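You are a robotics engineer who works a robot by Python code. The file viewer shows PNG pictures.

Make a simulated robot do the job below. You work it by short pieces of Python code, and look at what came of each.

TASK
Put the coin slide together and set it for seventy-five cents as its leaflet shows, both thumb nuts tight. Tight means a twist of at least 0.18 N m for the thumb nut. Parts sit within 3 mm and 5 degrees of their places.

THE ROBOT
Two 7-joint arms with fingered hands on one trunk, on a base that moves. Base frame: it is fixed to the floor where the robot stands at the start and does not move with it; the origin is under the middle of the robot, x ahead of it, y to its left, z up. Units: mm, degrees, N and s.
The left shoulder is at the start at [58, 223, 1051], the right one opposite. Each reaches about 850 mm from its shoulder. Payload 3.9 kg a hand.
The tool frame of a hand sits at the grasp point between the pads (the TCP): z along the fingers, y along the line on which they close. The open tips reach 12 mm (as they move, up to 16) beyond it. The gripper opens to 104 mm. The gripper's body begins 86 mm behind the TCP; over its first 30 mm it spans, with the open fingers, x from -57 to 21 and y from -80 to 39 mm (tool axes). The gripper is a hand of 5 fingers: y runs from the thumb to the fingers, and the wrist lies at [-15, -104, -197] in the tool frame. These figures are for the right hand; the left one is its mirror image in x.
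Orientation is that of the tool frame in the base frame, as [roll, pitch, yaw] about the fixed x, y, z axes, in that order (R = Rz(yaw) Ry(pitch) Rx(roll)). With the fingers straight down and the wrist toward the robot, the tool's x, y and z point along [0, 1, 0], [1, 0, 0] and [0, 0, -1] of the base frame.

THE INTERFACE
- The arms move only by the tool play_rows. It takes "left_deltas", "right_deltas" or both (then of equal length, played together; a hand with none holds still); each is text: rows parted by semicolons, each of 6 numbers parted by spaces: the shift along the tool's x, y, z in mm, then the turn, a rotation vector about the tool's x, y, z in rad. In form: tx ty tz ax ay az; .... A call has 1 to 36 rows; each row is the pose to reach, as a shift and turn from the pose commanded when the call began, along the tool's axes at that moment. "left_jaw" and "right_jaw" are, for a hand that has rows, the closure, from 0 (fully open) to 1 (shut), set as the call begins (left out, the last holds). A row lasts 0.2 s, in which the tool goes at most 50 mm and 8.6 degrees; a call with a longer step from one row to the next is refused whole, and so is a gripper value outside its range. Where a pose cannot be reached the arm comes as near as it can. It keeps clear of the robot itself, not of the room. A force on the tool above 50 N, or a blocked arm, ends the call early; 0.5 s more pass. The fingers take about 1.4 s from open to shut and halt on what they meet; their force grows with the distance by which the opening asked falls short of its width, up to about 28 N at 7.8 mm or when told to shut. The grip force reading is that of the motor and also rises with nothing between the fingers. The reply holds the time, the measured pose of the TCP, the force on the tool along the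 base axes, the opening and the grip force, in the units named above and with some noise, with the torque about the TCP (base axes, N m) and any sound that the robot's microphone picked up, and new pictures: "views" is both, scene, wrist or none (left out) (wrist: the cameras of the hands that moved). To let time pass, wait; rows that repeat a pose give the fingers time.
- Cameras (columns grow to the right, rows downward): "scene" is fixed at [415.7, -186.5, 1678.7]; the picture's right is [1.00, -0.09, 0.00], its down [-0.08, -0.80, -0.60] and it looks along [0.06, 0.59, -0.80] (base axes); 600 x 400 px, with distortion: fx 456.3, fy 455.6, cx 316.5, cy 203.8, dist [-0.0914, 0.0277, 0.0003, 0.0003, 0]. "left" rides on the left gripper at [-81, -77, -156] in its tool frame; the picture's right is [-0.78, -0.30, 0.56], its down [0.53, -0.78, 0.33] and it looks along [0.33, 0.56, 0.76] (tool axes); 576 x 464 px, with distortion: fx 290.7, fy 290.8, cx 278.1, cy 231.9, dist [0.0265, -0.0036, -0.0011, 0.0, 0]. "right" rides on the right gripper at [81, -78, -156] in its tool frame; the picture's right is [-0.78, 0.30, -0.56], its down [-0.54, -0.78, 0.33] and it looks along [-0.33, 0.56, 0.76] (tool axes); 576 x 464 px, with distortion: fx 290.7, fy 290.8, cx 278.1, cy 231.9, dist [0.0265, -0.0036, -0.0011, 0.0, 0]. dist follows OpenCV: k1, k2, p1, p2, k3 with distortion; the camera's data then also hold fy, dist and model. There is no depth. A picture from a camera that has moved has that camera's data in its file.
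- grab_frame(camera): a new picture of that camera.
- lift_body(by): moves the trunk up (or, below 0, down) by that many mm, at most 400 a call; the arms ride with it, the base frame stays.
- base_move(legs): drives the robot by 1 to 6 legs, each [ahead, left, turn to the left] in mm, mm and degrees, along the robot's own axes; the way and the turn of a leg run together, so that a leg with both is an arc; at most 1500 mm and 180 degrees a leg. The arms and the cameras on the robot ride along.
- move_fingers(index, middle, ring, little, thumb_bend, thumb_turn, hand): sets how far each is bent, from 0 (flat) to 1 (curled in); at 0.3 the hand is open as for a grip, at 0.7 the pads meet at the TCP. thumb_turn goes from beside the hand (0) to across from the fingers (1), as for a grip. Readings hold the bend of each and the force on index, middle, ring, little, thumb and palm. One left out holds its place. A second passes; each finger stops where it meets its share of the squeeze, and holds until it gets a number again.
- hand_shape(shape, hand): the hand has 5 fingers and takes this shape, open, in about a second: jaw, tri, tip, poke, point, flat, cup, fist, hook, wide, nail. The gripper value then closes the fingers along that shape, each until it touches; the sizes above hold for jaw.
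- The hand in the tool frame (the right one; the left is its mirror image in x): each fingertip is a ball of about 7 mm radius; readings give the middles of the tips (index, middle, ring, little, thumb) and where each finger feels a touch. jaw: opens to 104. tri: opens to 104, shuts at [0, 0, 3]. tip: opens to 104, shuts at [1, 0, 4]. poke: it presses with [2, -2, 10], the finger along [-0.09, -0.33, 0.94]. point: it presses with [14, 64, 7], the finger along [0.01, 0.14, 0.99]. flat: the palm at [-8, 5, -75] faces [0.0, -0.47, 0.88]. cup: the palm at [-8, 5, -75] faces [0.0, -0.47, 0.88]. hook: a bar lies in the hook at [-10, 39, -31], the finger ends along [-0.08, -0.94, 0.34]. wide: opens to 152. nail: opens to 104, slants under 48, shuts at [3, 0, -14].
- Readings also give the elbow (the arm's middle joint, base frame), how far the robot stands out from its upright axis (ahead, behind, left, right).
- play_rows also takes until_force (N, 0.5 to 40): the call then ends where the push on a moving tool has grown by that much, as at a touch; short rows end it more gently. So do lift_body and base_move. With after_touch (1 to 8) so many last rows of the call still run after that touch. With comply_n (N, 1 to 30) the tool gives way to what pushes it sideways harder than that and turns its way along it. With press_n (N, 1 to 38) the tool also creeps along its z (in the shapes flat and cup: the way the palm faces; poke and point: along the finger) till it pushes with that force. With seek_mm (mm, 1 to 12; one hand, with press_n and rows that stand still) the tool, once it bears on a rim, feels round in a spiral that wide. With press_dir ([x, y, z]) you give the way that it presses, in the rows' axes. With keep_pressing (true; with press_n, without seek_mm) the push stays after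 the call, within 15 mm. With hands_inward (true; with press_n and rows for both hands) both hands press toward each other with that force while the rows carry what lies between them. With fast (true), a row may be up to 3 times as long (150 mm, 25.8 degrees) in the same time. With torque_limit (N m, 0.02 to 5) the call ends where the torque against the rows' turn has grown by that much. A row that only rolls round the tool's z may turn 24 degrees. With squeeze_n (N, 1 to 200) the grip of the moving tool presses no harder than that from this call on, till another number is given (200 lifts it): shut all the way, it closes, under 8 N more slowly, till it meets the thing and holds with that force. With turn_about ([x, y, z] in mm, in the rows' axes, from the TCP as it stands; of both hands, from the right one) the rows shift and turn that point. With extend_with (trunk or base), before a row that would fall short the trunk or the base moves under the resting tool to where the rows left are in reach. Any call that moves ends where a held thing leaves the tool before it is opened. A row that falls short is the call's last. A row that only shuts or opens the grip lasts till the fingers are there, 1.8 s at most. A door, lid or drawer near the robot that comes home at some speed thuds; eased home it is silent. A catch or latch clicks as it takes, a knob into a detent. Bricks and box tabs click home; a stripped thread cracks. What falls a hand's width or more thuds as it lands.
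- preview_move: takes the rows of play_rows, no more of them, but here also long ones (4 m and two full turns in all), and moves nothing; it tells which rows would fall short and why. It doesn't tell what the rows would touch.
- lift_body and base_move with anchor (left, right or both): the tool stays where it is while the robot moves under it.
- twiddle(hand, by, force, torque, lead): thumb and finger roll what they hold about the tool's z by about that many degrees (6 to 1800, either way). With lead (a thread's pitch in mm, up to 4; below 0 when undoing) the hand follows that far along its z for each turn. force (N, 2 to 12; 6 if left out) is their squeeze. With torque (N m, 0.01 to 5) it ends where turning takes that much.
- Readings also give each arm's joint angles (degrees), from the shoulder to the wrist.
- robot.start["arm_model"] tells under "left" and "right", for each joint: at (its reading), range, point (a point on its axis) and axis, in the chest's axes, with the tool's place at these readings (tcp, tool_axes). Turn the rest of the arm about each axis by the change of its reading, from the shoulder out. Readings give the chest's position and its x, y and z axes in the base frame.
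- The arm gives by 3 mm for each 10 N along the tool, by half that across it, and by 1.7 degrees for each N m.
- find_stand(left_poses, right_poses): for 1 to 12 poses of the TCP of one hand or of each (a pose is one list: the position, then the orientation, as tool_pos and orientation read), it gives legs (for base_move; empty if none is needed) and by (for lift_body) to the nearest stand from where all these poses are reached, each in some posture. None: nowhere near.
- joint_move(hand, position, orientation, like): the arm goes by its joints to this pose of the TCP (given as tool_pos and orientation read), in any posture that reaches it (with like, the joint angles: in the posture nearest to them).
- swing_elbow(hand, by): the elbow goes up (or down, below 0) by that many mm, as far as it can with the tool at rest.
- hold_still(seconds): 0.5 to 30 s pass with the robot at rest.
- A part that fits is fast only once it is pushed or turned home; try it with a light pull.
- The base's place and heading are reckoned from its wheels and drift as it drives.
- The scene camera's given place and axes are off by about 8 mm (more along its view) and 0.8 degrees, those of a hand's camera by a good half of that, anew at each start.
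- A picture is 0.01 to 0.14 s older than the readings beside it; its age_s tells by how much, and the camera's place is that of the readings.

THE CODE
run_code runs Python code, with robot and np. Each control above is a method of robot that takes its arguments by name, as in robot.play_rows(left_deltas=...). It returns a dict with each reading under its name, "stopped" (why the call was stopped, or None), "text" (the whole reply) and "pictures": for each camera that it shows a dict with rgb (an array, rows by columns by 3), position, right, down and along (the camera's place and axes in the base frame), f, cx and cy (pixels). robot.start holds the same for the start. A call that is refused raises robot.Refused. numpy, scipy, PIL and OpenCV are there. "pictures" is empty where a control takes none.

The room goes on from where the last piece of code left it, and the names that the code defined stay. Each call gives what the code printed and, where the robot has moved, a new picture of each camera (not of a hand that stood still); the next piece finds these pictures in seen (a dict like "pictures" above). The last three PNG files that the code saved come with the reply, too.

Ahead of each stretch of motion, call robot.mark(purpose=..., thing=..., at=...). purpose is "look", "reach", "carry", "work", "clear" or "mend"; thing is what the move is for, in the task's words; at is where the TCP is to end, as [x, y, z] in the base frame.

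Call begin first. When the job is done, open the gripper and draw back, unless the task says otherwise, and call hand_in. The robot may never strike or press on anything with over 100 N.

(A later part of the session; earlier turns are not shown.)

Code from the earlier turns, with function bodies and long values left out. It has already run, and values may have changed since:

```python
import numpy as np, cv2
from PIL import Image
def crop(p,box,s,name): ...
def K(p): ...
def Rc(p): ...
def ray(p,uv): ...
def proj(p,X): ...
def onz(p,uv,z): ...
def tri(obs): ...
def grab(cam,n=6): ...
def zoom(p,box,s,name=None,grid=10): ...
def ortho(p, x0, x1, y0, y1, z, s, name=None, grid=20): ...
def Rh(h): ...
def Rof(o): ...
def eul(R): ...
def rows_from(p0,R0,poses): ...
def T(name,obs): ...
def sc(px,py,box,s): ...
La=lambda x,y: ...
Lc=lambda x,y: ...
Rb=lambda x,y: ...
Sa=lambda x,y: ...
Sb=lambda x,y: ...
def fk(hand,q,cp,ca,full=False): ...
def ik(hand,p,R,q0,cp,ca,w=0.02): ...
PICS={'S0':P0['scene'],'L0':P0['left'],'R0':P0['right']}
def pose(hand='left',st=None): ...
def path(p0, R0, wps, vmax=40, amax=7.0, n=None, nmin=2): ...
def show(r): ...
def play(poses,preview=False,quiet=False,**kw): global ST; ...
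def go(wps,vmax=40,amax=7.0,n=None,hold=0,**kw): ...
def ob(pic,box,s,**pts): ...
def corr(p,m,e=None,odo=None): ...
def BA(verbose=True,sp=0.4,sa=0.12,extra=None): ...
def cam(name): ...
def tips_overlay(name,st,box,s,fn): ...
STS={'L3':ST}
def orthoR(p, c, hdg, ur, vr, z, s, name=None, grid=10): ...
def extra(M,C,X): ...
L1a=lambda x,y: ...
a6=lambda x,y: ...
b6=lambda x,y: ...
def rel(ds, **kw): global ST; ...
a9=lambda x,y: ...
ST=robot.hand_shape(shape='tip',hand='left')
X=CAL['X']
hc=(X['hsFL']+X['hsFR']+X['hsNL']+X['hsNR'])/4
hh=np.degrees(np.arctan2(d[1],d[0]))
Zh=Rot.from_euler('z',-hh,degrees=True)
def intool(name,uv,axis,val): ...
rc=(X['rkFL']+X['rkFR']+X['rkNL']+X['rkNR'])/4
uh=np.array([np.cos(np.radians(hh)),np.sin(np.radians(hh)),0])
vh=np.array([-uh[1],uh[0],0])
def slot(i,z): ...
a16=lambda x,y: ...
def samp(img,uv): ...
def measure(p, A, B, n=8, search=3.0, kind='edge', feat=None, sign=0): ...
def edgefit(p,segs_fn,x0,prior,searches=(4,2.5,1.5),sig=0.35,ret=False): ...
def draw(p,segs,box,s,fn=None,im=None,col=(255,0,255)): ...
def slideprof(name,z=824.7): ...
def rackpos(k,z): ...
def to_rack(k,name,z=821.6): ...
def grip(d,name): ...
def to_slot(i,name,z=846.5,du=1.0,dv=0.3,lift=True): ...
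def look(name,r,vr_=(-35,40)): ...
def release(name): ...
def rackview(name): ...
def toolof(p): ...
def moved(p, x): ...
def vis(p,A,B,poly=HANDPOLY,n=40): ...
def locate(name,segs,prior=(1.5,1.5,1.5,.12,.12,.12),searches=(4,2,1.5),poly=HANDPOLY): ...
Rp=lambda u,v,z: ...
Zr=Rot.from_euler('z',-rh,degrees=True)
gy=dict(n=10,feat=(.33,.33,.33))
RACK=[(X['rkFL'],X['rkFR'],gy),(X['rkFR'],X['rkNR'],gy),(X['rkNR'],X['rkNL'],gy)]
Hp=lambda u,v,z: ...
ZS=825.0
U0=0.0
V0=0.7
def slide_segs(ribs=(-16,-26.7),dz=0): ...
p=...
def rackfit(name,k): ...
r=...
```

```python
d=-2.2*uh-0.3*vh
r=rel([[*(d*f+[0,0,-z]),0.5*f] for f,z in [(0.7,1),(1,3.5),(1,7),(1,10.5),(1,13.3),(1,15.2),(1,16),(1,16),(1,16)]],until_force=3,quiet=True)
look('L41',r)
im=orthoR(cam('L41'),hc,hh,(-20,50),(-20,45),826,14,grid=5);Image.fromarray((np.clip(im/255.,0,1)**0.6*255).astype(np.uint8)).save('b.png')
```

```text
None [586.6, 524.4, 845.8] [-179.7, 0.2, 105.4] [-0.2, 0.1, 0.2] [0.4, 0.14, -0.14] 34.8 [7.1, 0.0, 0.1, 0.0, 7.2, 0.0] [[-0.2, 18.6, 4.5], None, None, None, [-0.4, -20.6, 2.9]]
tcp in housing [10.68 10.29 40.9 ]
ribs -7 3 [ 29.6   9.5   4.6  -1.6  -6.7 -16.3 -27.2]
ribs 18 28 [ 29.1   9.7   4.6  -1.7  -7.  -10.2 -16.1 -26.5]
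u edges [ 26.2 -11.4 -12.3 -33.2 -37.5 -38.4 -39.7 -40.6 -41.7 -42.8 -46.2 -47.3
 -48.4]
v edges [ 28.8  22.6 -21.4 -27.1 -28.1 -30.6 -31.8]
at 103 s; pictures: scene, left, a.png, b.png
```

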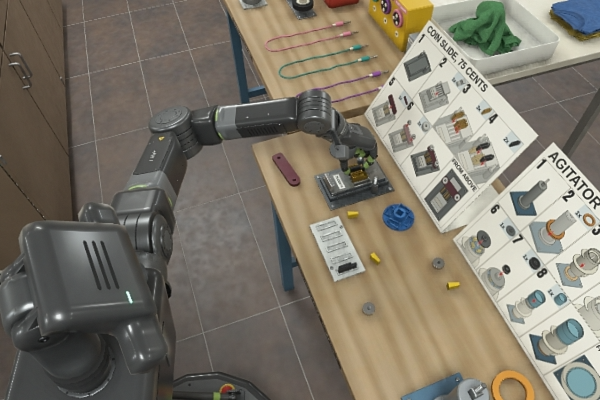

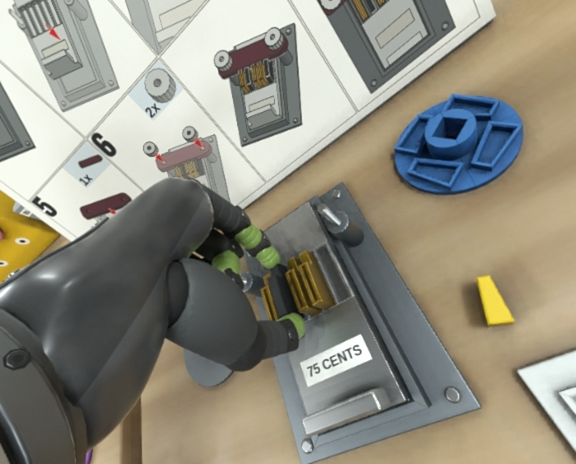

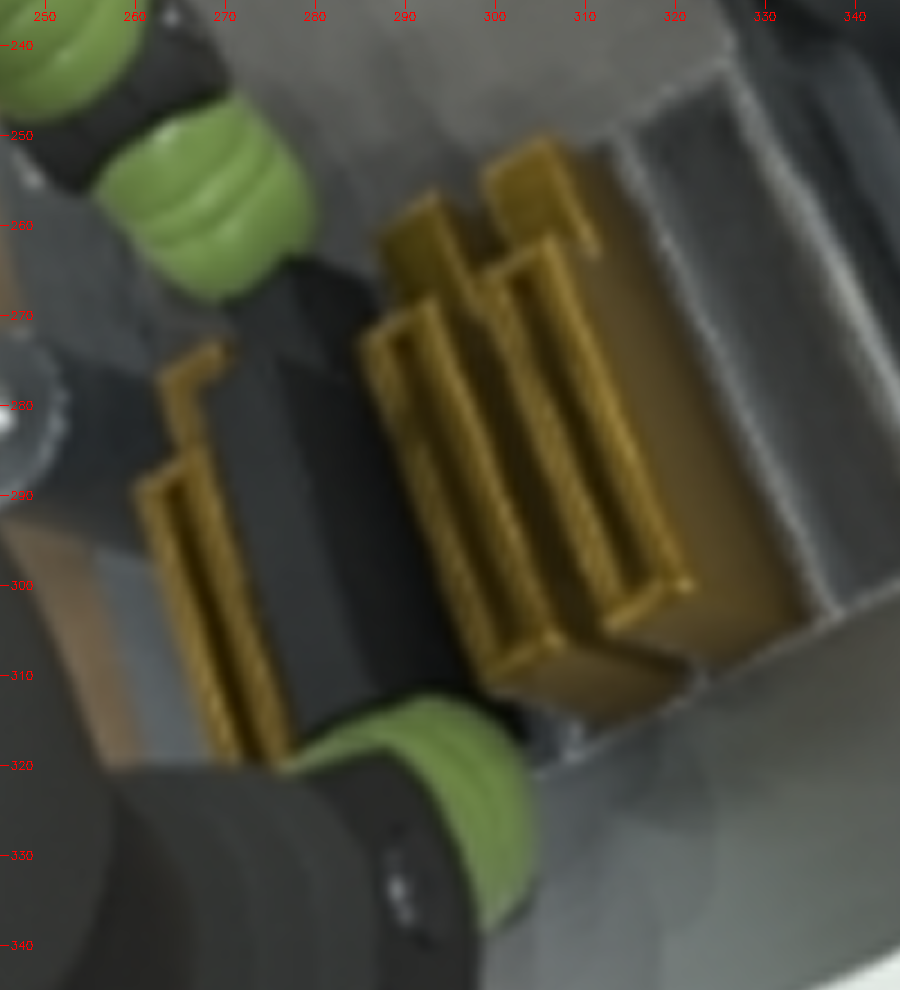

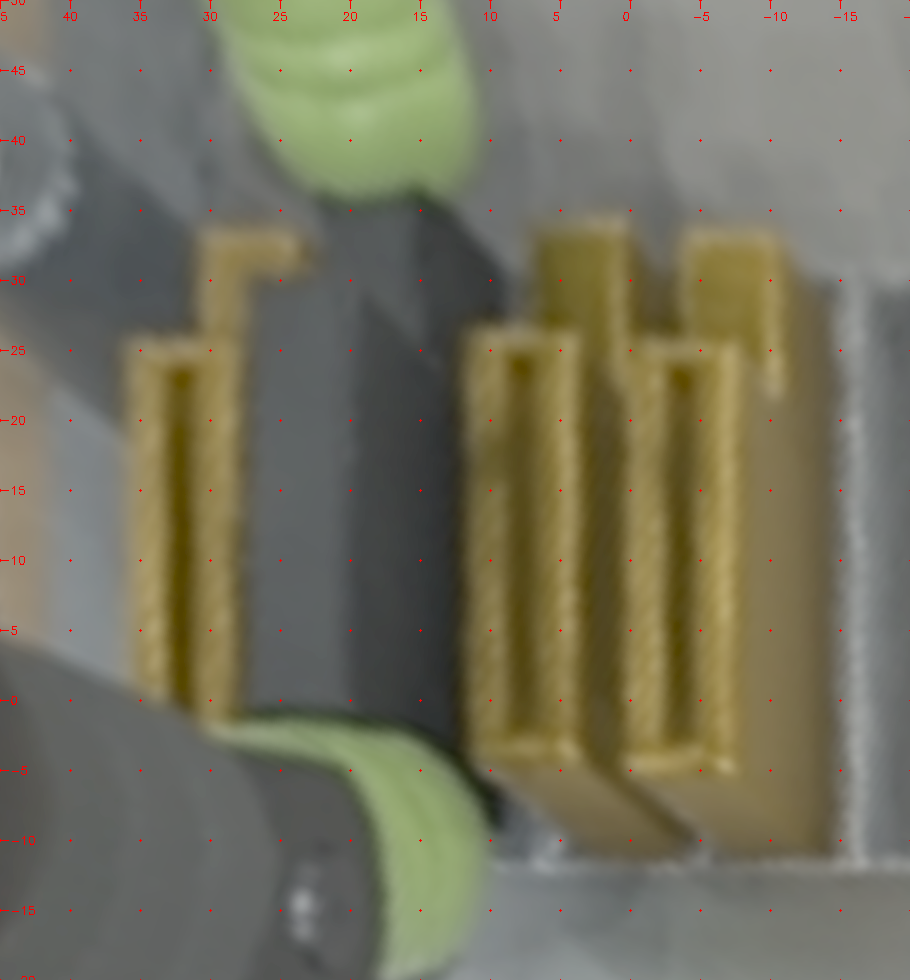

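```python
d=-0.3*vh
r=rel([d+[0,0,-z] for z in np.arange(0.6,10,0.7)],until_force=3.5,quiet=True)
look('L42',r)
im=orthoR(cam('L42'),hc,hh,(-20,50),(-20,45),826,14,grid=5);Image.fromarray((np.clip(im/255.,0,1)**0.6*255).astype(np.uint8)).save('b.png')
```

```text
stopped in row 10 (left hand): the force on the tool changed by as much as was asked; the commanded pose now lies on the row's line, as far along as the tool got [585.9, 523.7, 841.8] [-179.7, 0.1, 105.5] [1.6, 0.7, 1.3] None 36.3 [8.1, 0.0, 0.0, 0.0, 7.2, 0.0] [[0.2, 19.1, 3.7], None, None, None, [-1.0, -21.5, 3.5]]
tcp in housing [ 9.82  9.8  36.9 ]
ribs -7 3 [ 30.8  22.5  10.8   6.   -0.2  -5.4 -15.1 -26. ]
ribs 18 28 [ 30.7  11.1   5.9   1.7  -5.7  -9.  -15.2 -25.4]
u edges [ 31.4  28.9  25.3  -4.1  -5.6 -12.6 -13.5 -34.3 -38.6 -39.6 -40.8 -41.7
 -42.9 -44.  -48.4 -49.5]
v edges [ 30.   23.8 -20.4 -25.9 -27.  -29.5 -30.7]
at 106 s; pictures: scene, left, a.png, b.png
```

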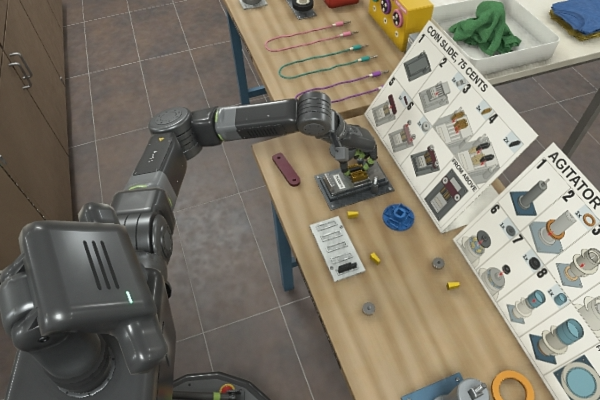

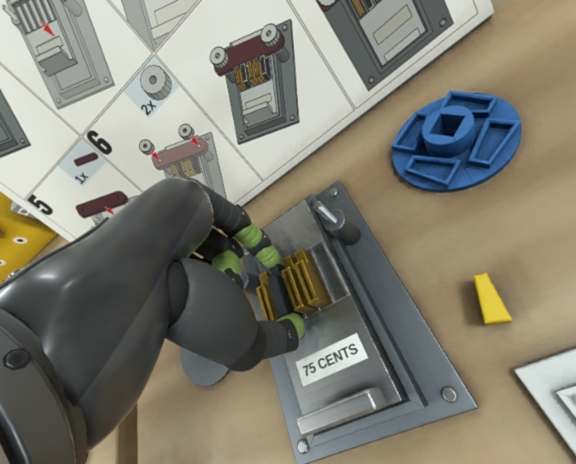

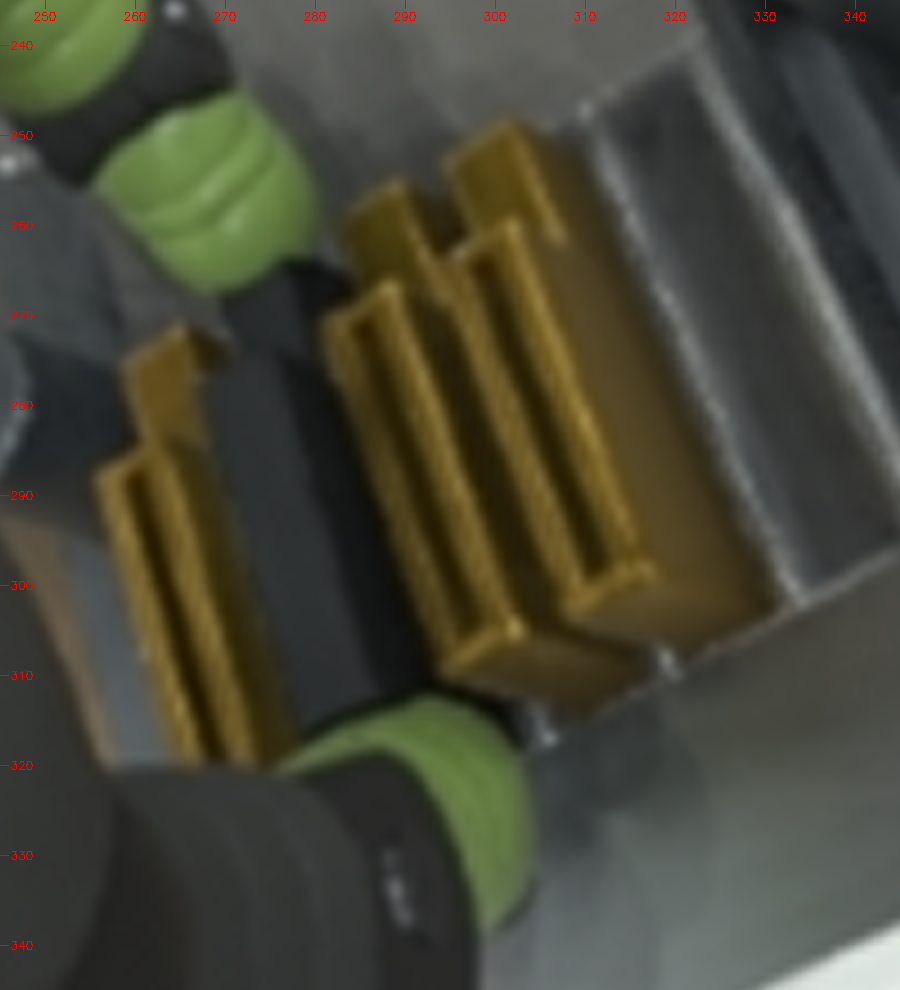

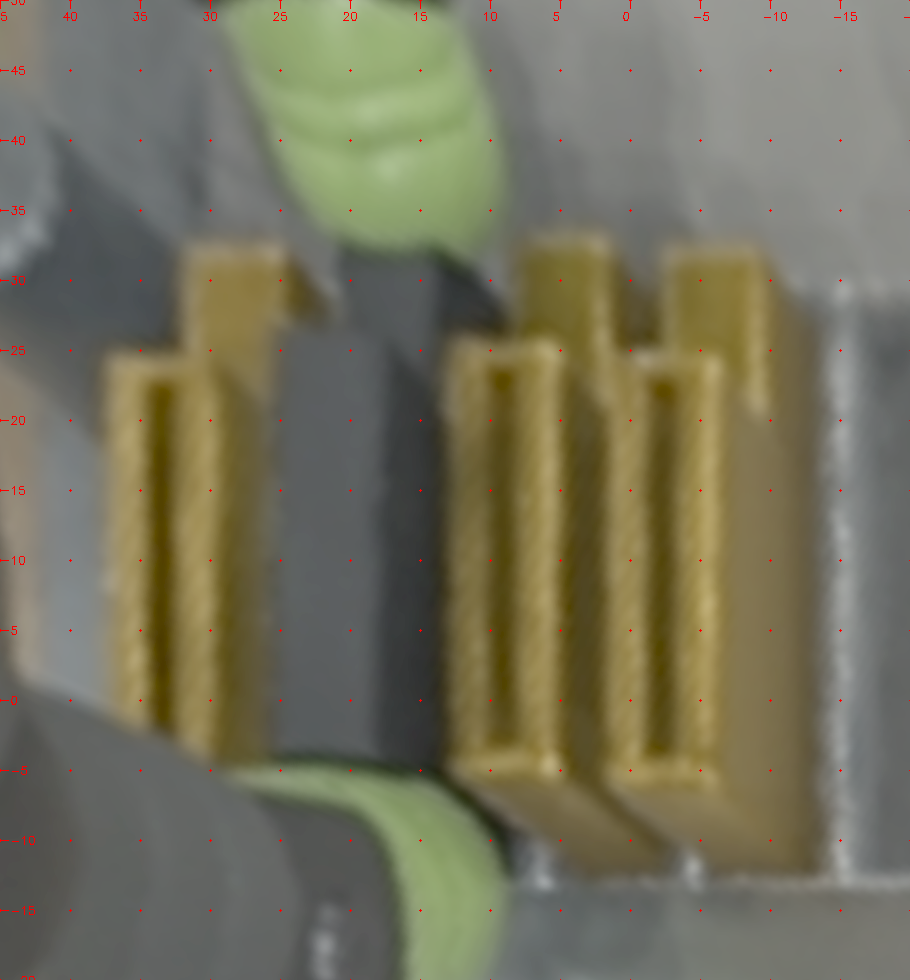

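```python
d=0.8*uh+0.3*vh
r=rel([d*0.7,d]+[d+[0,0,-z] for z in np.arange(0.6,6,0.6)],until_force=3.5,quiet=True)
look('L43',r)
im=orthoR(cam('L43'),hc,hh,(-20,50),(-20,45),826,14,grid=5);Image.fromarray((np.clip(im/255.,0,1)**0.6*255).astype(np.uint8)).save('b.png')
```

```text
stopped in row 12 (left hand): the force on the tool changed by as much as was asked; the commanded pose now lies on the row's line, as far along as the tool got [586.0, 524.4, 837.4] [-179.7, 0.2, 105.4] [0.3, -0.7, 1.0] None 36.5 [8.4, 0.0, 0.0, 0.0, 7.8, 0.0] [[-0.3, 18.1, 3.9], None, None, None, [0.1, -21.9, 3.0]]
tcp in housing [10.1  10.45 32.5 ]
ribs -7 3 [ 29.6   9.8   4.7  -1.5  -6.7 -16.5 -27.4]
ribs 18 28 [ 29.3  10.    4.7   0.3  -7.  -10.3 -16.4 -26.9]
u edges [ 32.3  26.   -3.3  -4.8 -11.9 -12.9 -33.8 -38.  -39.  -40.3 -41.2 -42.4
 -43.4 -47.9 -48.9]
v edges [ 28.6  22.4 -21.7 -27.3 -28.2 -31.  -31.9]
at 109 s; pictures: scene, left, a.png, b.png
```

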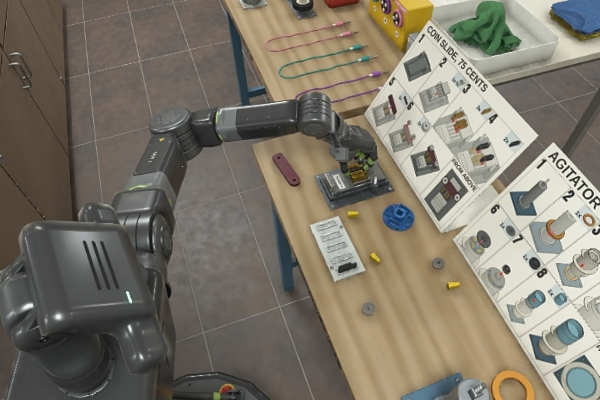

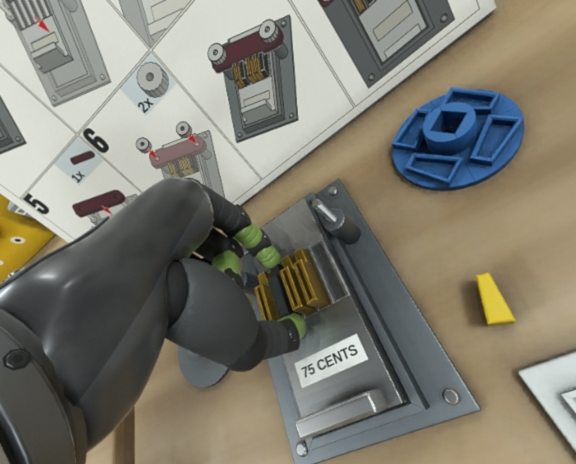

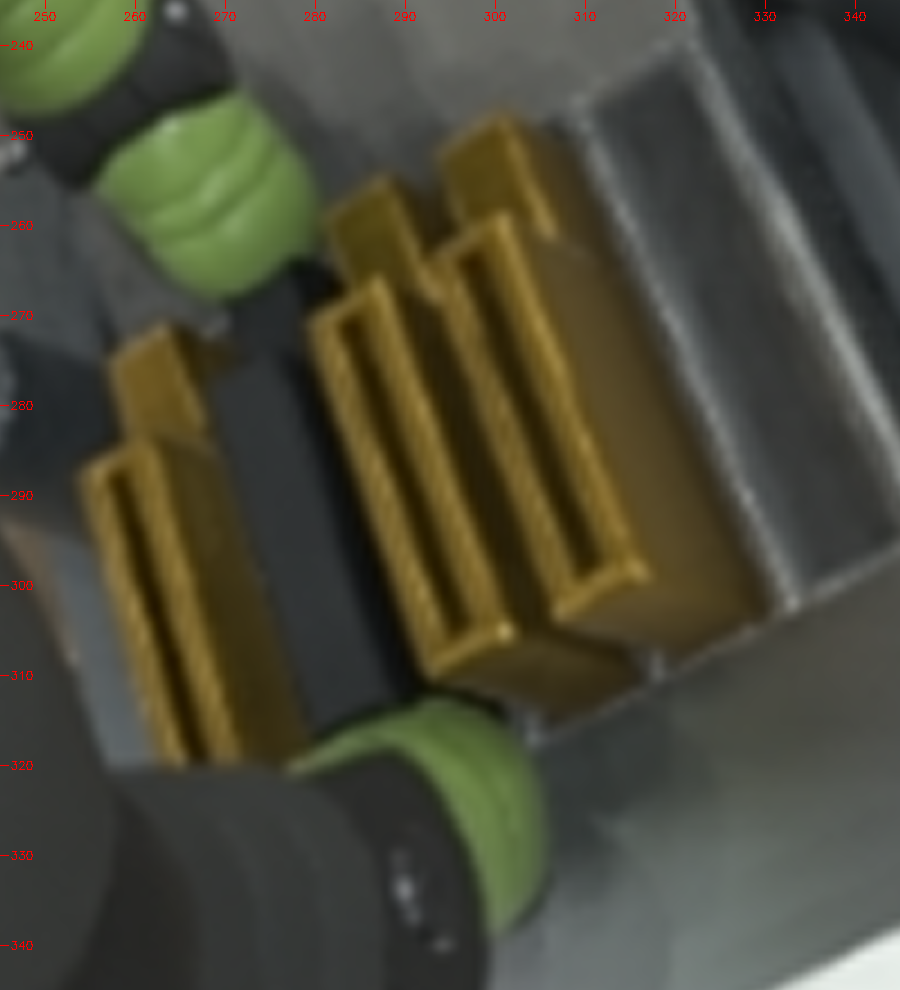

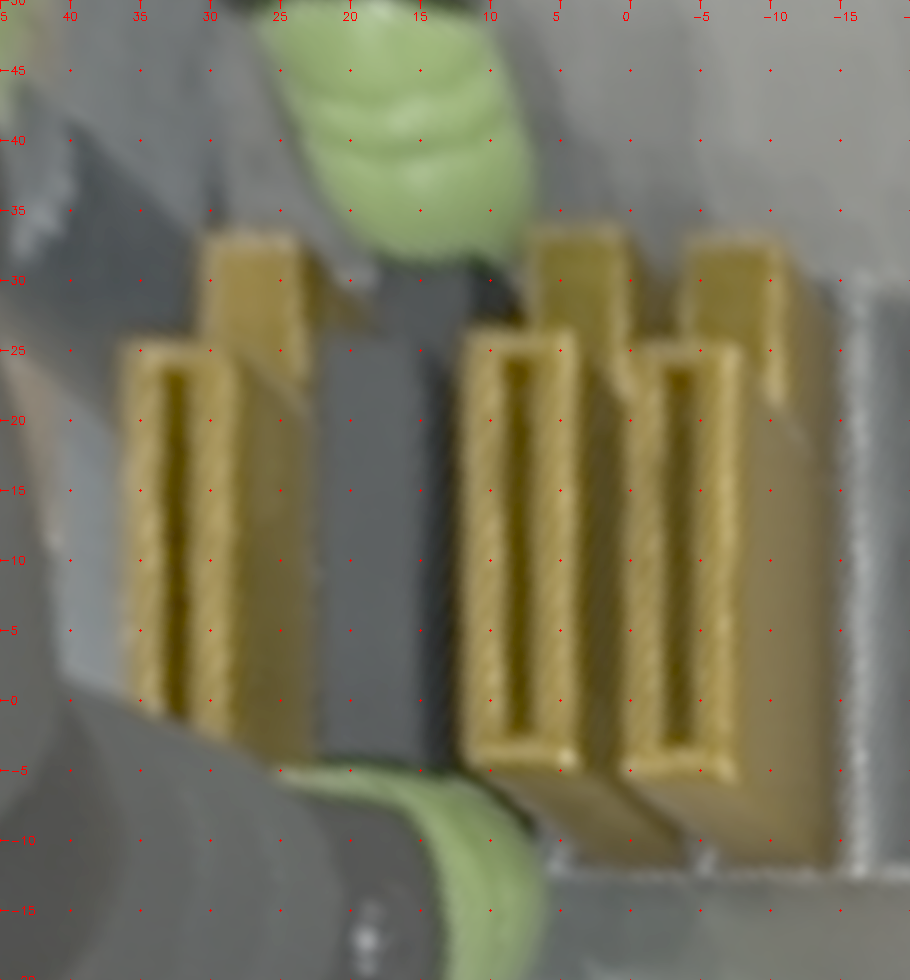

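```python
release('L44')
im=orthoR(cam('L44'),hc,hh,(-20,50),(-20,45),826,12,grid=5);Image.fromarray((np.clip(im/255.,0,1)**0.6*255).astype(np.uint8)).save('c.png')
```

```text
released [586.2, 524.1, 837.3] 54.0 [0.4, -0.4, 0.4]
at 111 s; pictures: scene, left, c.png
```

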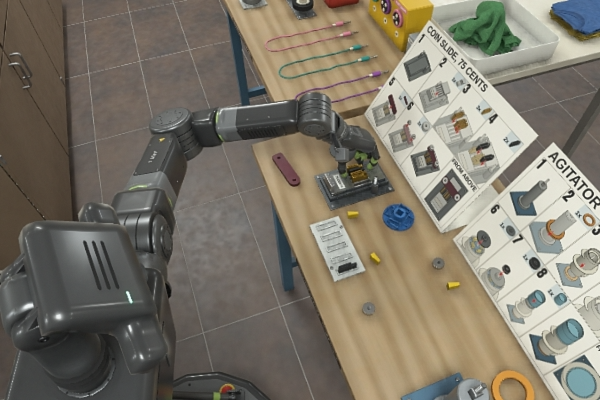

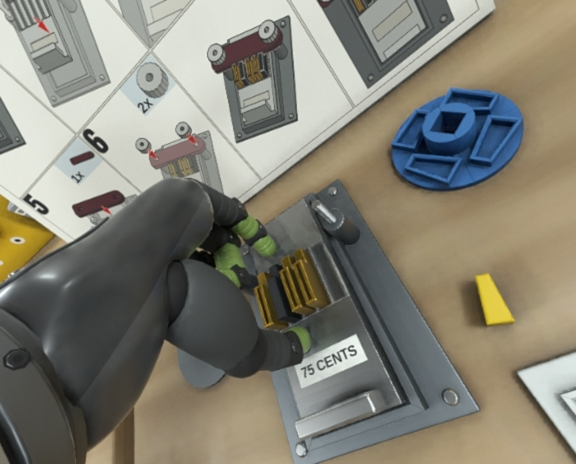

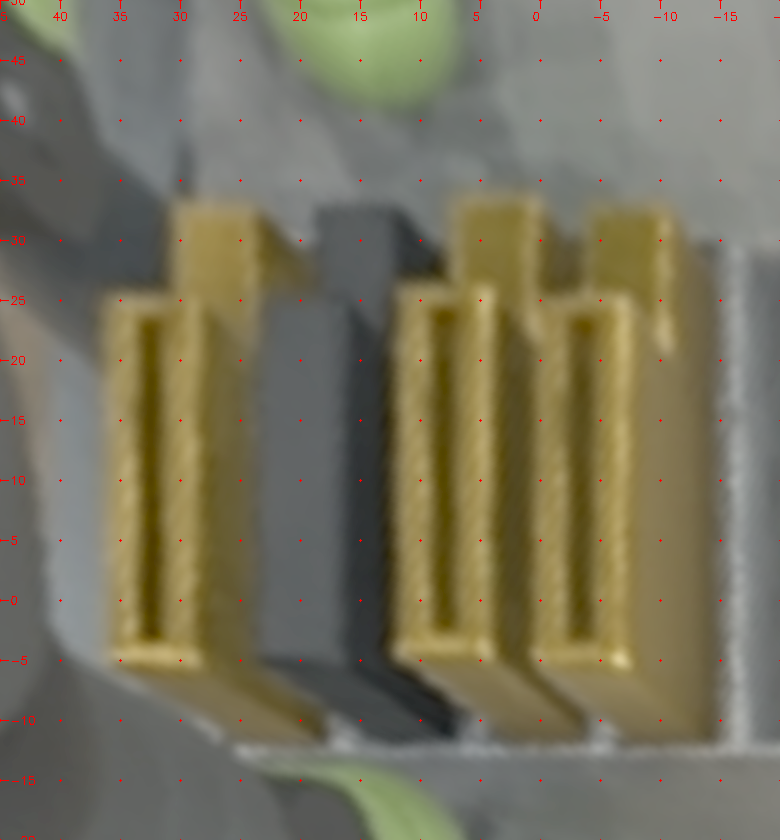

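```python
to_rack(5,'L45',z=821.5)
q=rackfit('L45',5);rackview('L45')
```

```text
None [529.0, 275.3, 821.7] [179.9, -0.1, 105.2] [0.48, 0.25, 0.04] 54.9 None
tcp in rack [ -0.45 -60.19  16.21]
fit [ -0.1 -60.  820. ] [0.0, -0.02]
at 115 s; pictures: scene, left, b.png
```

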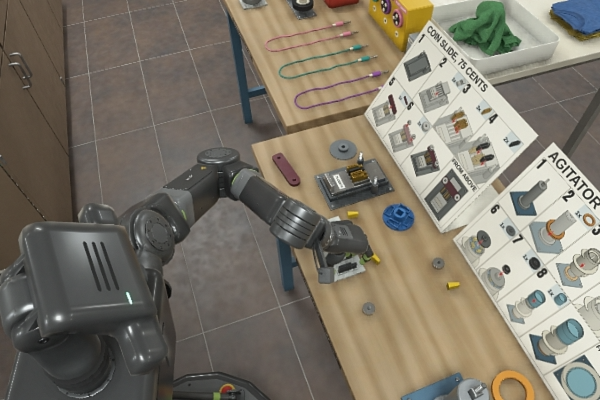

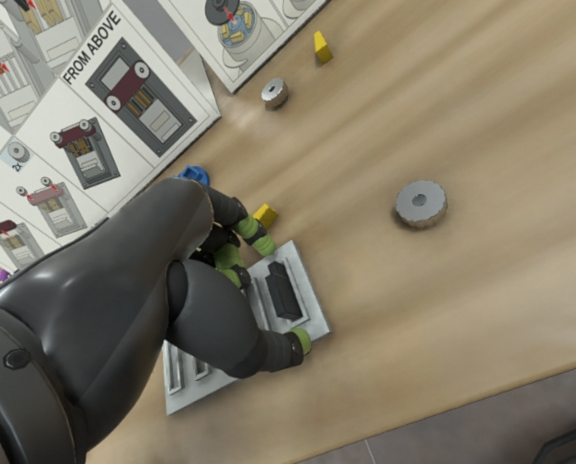

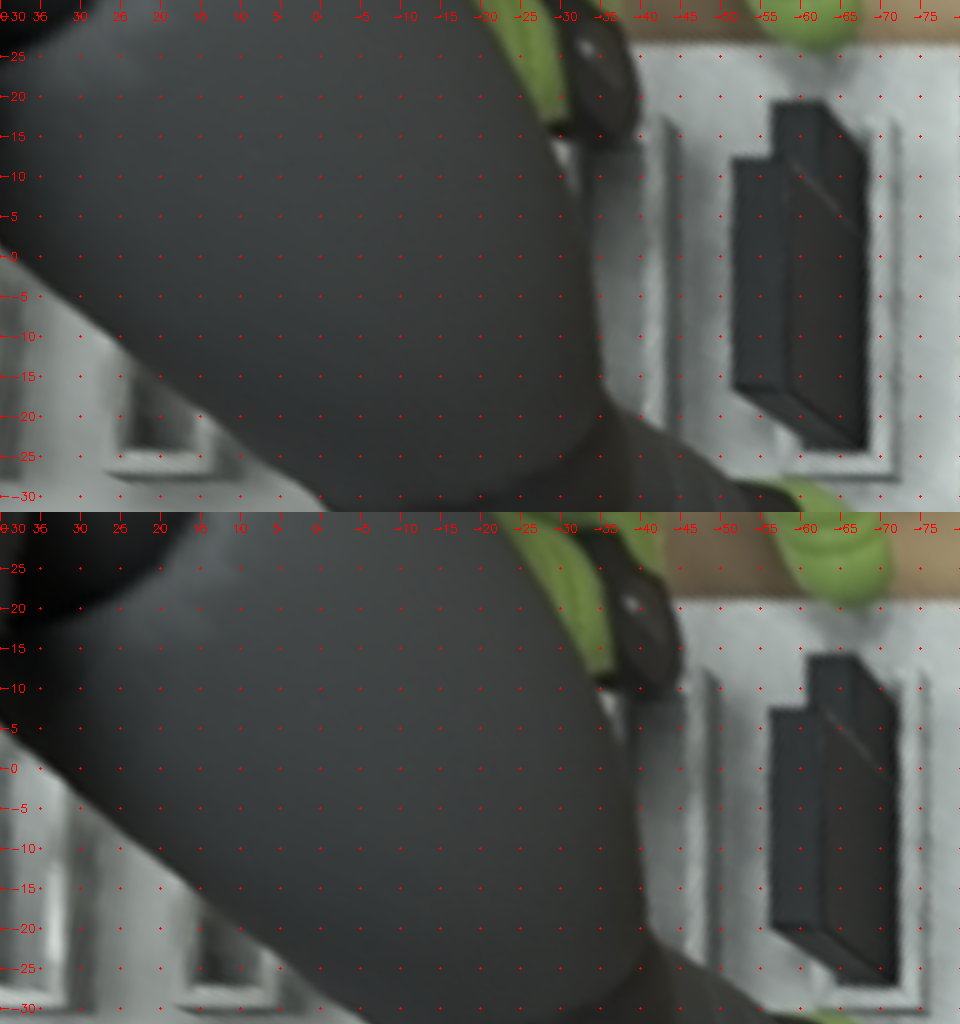

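```python
r=rel([[0,0,1.0]],left_jaw=1.0,squeeze_n=8,quiet=True)
print('grip',r['left_tool_pos'],r['left_wrist_force'],r['left_gripper_width'],r['left_finger forces'],r.get('left_touch'))
PICS['L46']=grab('left',6);STS['L46']=ST
q=rackfit('L46',5)
if 30<r['left_gripper_width']<40:
    to_slot(5,'L47',z=847.5,du=0.0,dv=-0.3)
    im=orthoR(cam('L47'),hc,hh,(-20,50),(-40,25),826,14,grid=5);Image.fromarray((np.clip(im/255.,0,1)**0.6*255).astype(np.uint8)).save('b.png')
    Image.fromarray(np.hstack([(np.clip(zoom(PICS[n],(255,240,325,345),6)/255.,0,1)**0.6*255).astype(np.uint8) for n in ('L39','L46','L47')])).save('c.png')
```

```text
grip [530.4, 275.3, 821.1] [-0.8, -0.3, -0.3] 36.9 [5.4, 0.0, 0.1, 0.0, 5.5, 0.1] [[0.5, 19.4, 4.1], None, None, None, [-0.1, -21.5, 2.4]]
fit [  0.4 -60.8 821.6] [-0.0, 0.08]
None [592.8, 494.7, 849.1] [179.9, -0.1, 105.2] [0.2, 0.0, -0.6] [0.34, 0.36, -0.12] 34.5 [7.3, 0.1, 0.1, 0.0, 7.3, 0.1] [[-0.7, 18.8, 3.8], None, None, None, [0.2, -20.5, 2.9]]
tcp in housing [  8.96 -20.    44.2 ]
ribs -7 3 [  1.9 -11.5 -26.7]
ribs 18 28 [ 13.6   8.7   2.6 -26.5]
u edges [ 38.2  -1.6 -23.7 -25.  -33.7 -38.  -39.1 -40.2 -41.2 -42.4 -43.5 -47.9]
v edges [ 29.4  23.3 -20.8 -26.6 -27.5 -32.8]
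at 121 s; pictures: scene, left, a.png, b.png, c.png
```

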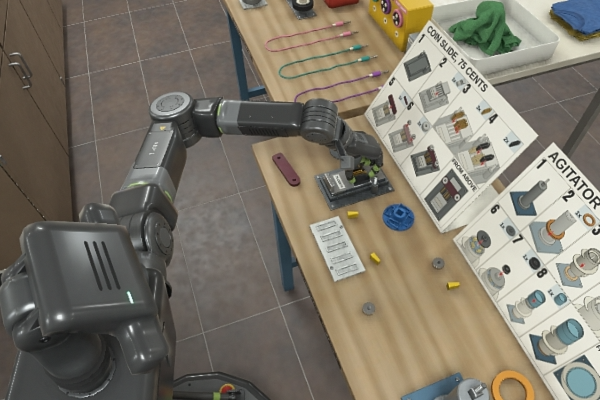

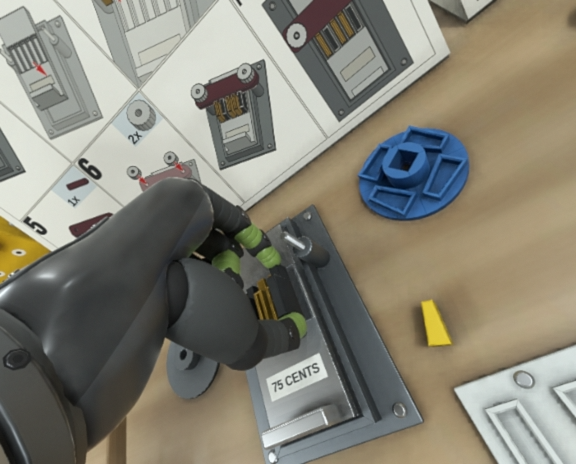

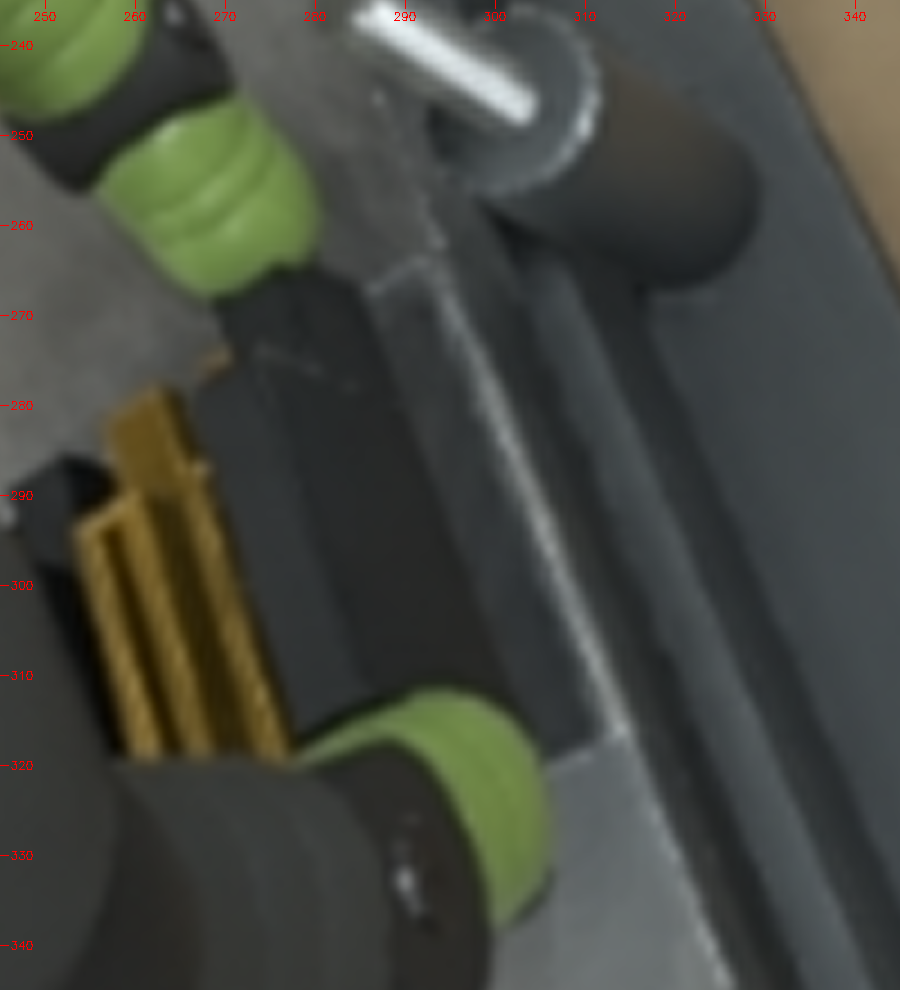

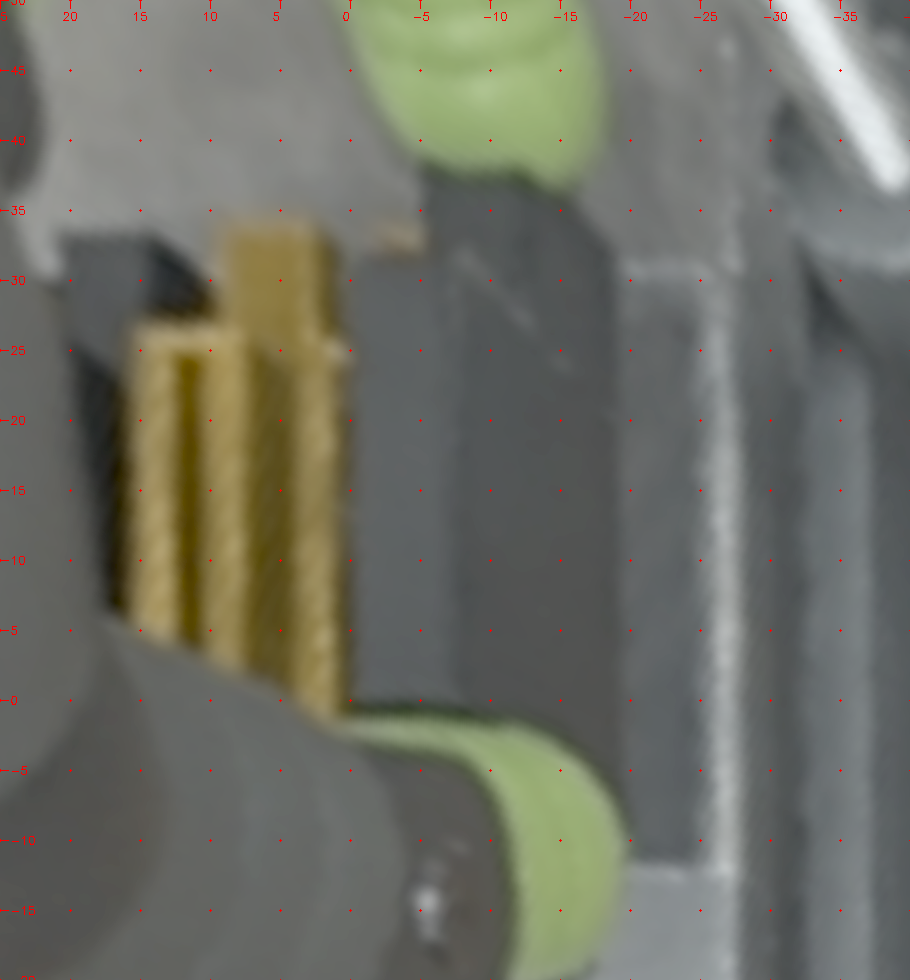

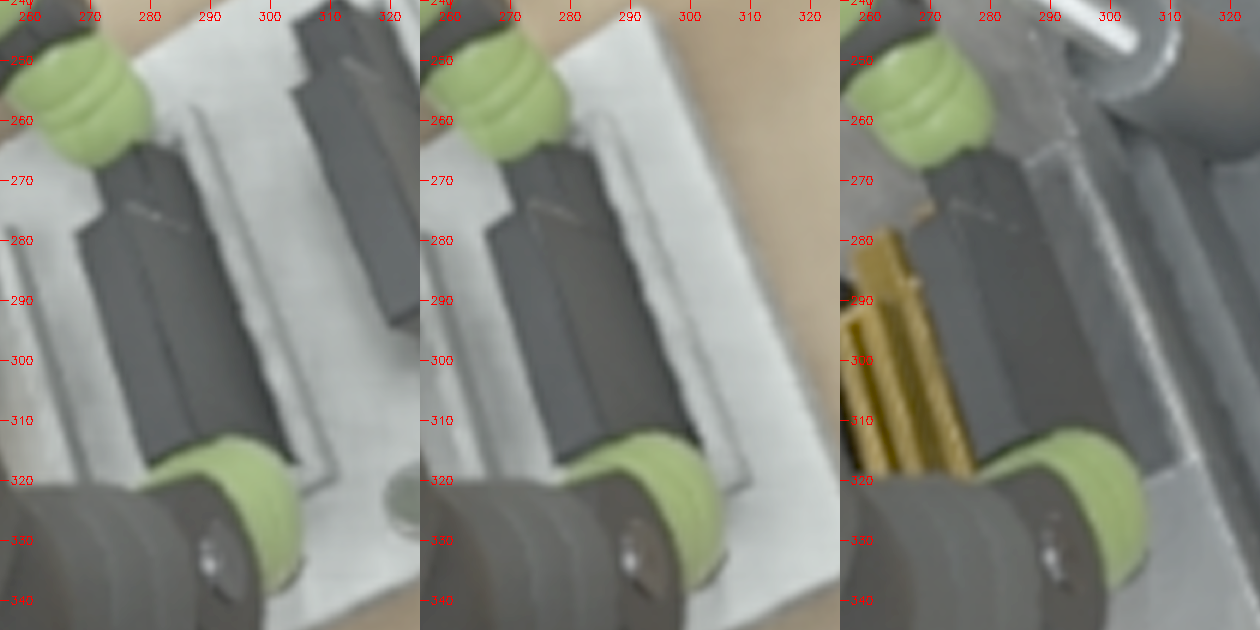

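```python
d=1.0*uh-1.8*vh
r=rel([d*0.7+[0,0,-1],d+[0,0,-3],d+[0,0,-4.6],d+[0,0,-4.6],d+[0,0,-4.6]],quiet=True)
look('L48',r)
im=orthoR(cam('L48'),hc,hh,(-20,50),(-40,25),826,14,grid=5);Image.fromarray((np.clip(im/255.,0,1)**0.6*255).astype(np.uint8)).save('b.png')
print('cam',Zh.apply(cam('L48')['position']-hc*[1,1,0]))
```

```text
None [594.9, 493.2, 843.2] [179.9, -0.1, 105.2] [-0.6, -0.1, 0.6] [0.61, 0.07, -0.05] 34.5 [7.3, 0.1, 0.0, 0.0, 7.3, 0.1] [[0.1, 19.0, 3.6], None, None, None, [0.2, -21.2, 3.0]]
tcp in housing [ 10.59 -21.99  38.3 ]
ribs -7 3 [  2.7  -2.1 -15.5 -26.5]
ribs 18 28 [ 14.3   9.3   3.2  -2.6 -26.2]
u edges [ 35.3  -3.1 -24.3 -25.6 -33.5 -37.7 -38.7 -40.  -40.8 -42.  -43.1 -47.5]
v edges [ 29.2  23.5 -20.6 -27.3 -32.6]
cam [ -69.96190442 -104.29867949  999.6525417 ]
at 122 s; pictures: scene, left, a.png, b.png
```

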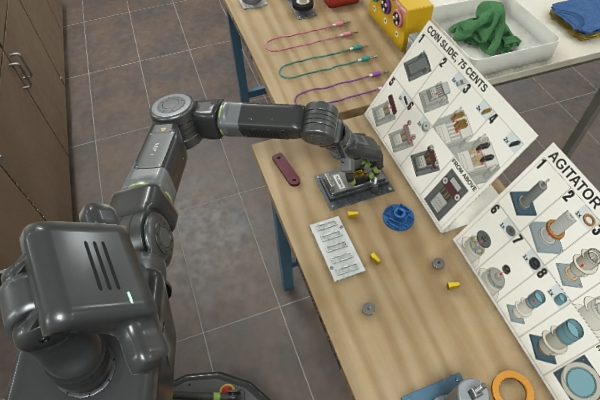

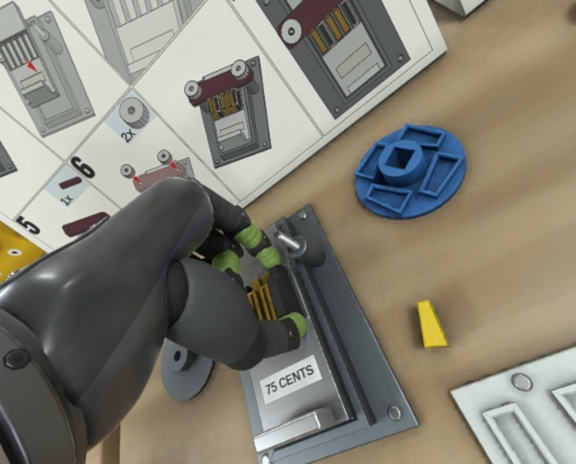

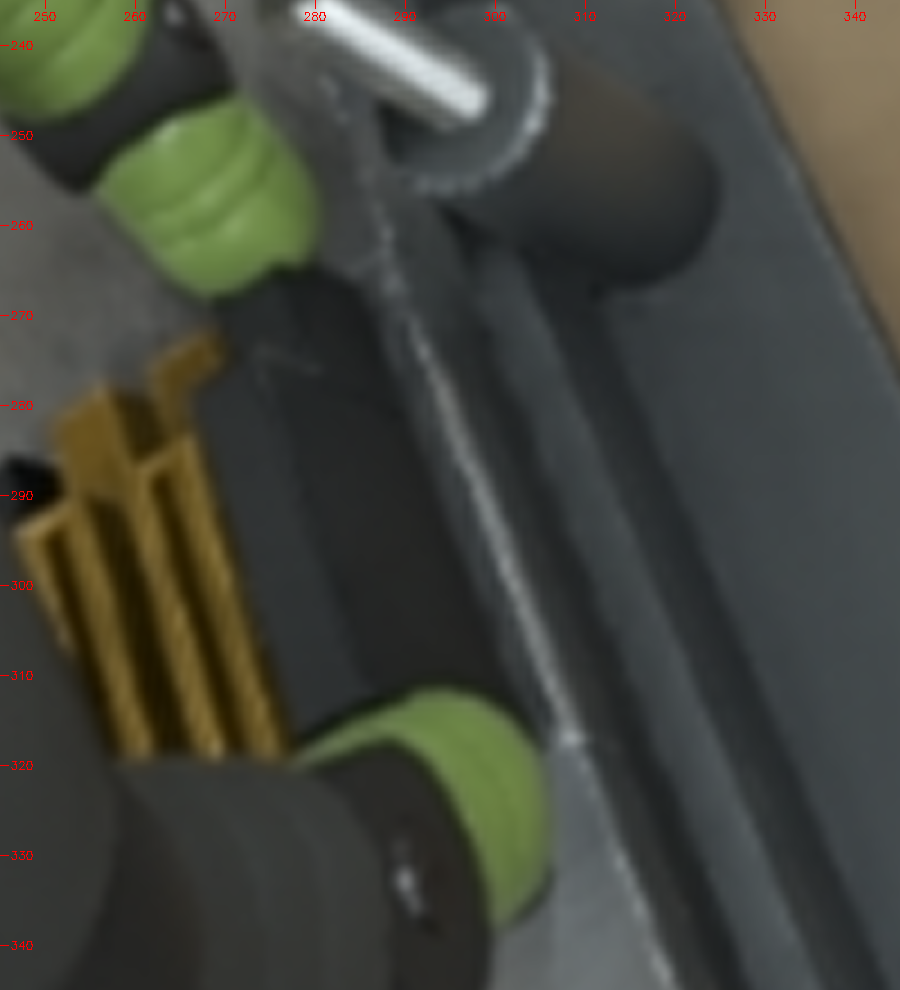

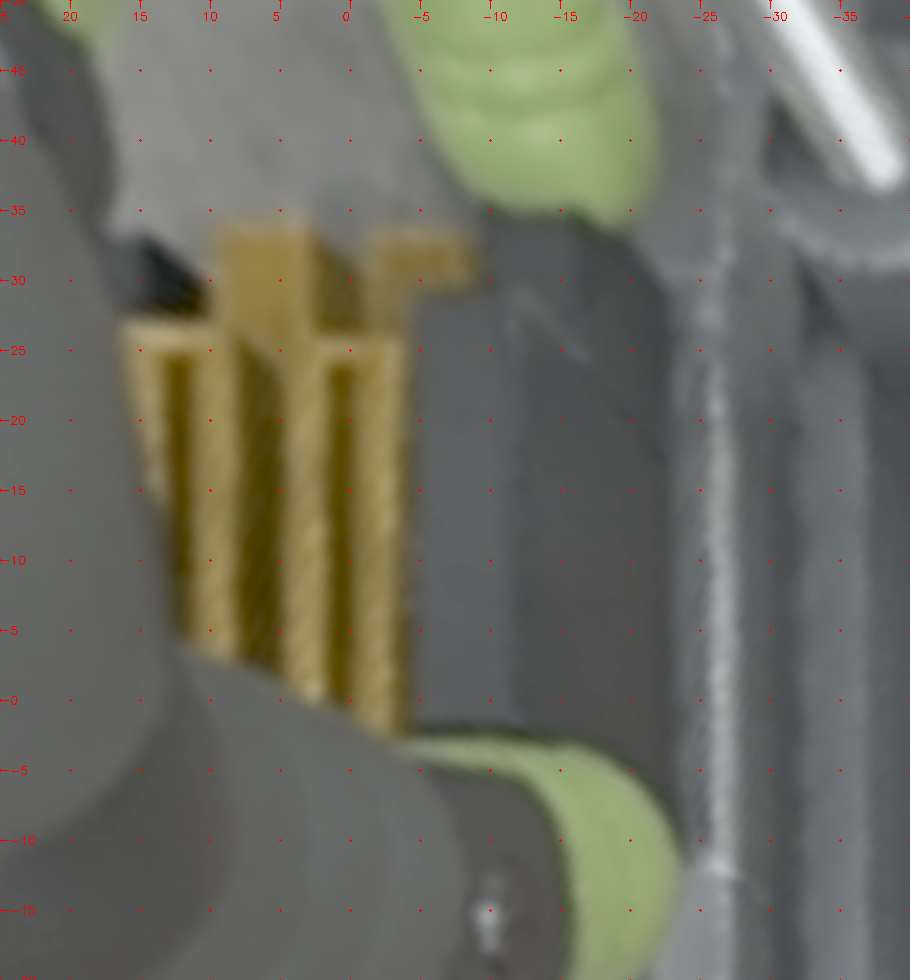

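```python
d=0.9*uh-0.2*vh
r=rel([d+[0,0,-z] for z in np.arange(0,9,0.7)],until_force=3.5,quiet=True)
look('L49',r)
im=orthoR(cam('L49'),hc,hh,(-20,50),(-40,25),826,14,grid=5);Image.fromarray((np.clip(im/255.,0,1)**0.6*255).astype(np.uint8)).save('b.png')
```

```text
None [594.5, 493.4, 838.1] [179.8, -0.1, 105.2] [0.3, 0.4, 1.2] None 34.3 [9.0, 0.1, 0.0, 0.0, 7.4, 0.0] [[-1.0, 21.3, 6.1], None, None, None, [-0.5, -20.7, 2.2]]
tcp in housing [ 10.26 -21.7   33.2 ]
ribs -7 3 [  3.   -1.7 -12.2 -26.5]
ribs 18 28 [  9.8   3.4  -2.1 -26.3]
u edges [ 32.5  26.6  -4.7 -23.6 -25.3 -26.7 -33.6 -37.9 -38.9 -40.2 -41.1 -42.3
 -43.3 -47.7]
v edges [ 29.4  23.5 -20.4 -26.2 -27.3 -32.7]
at 125 s; pictures: scene, left, a.png, b.png
```

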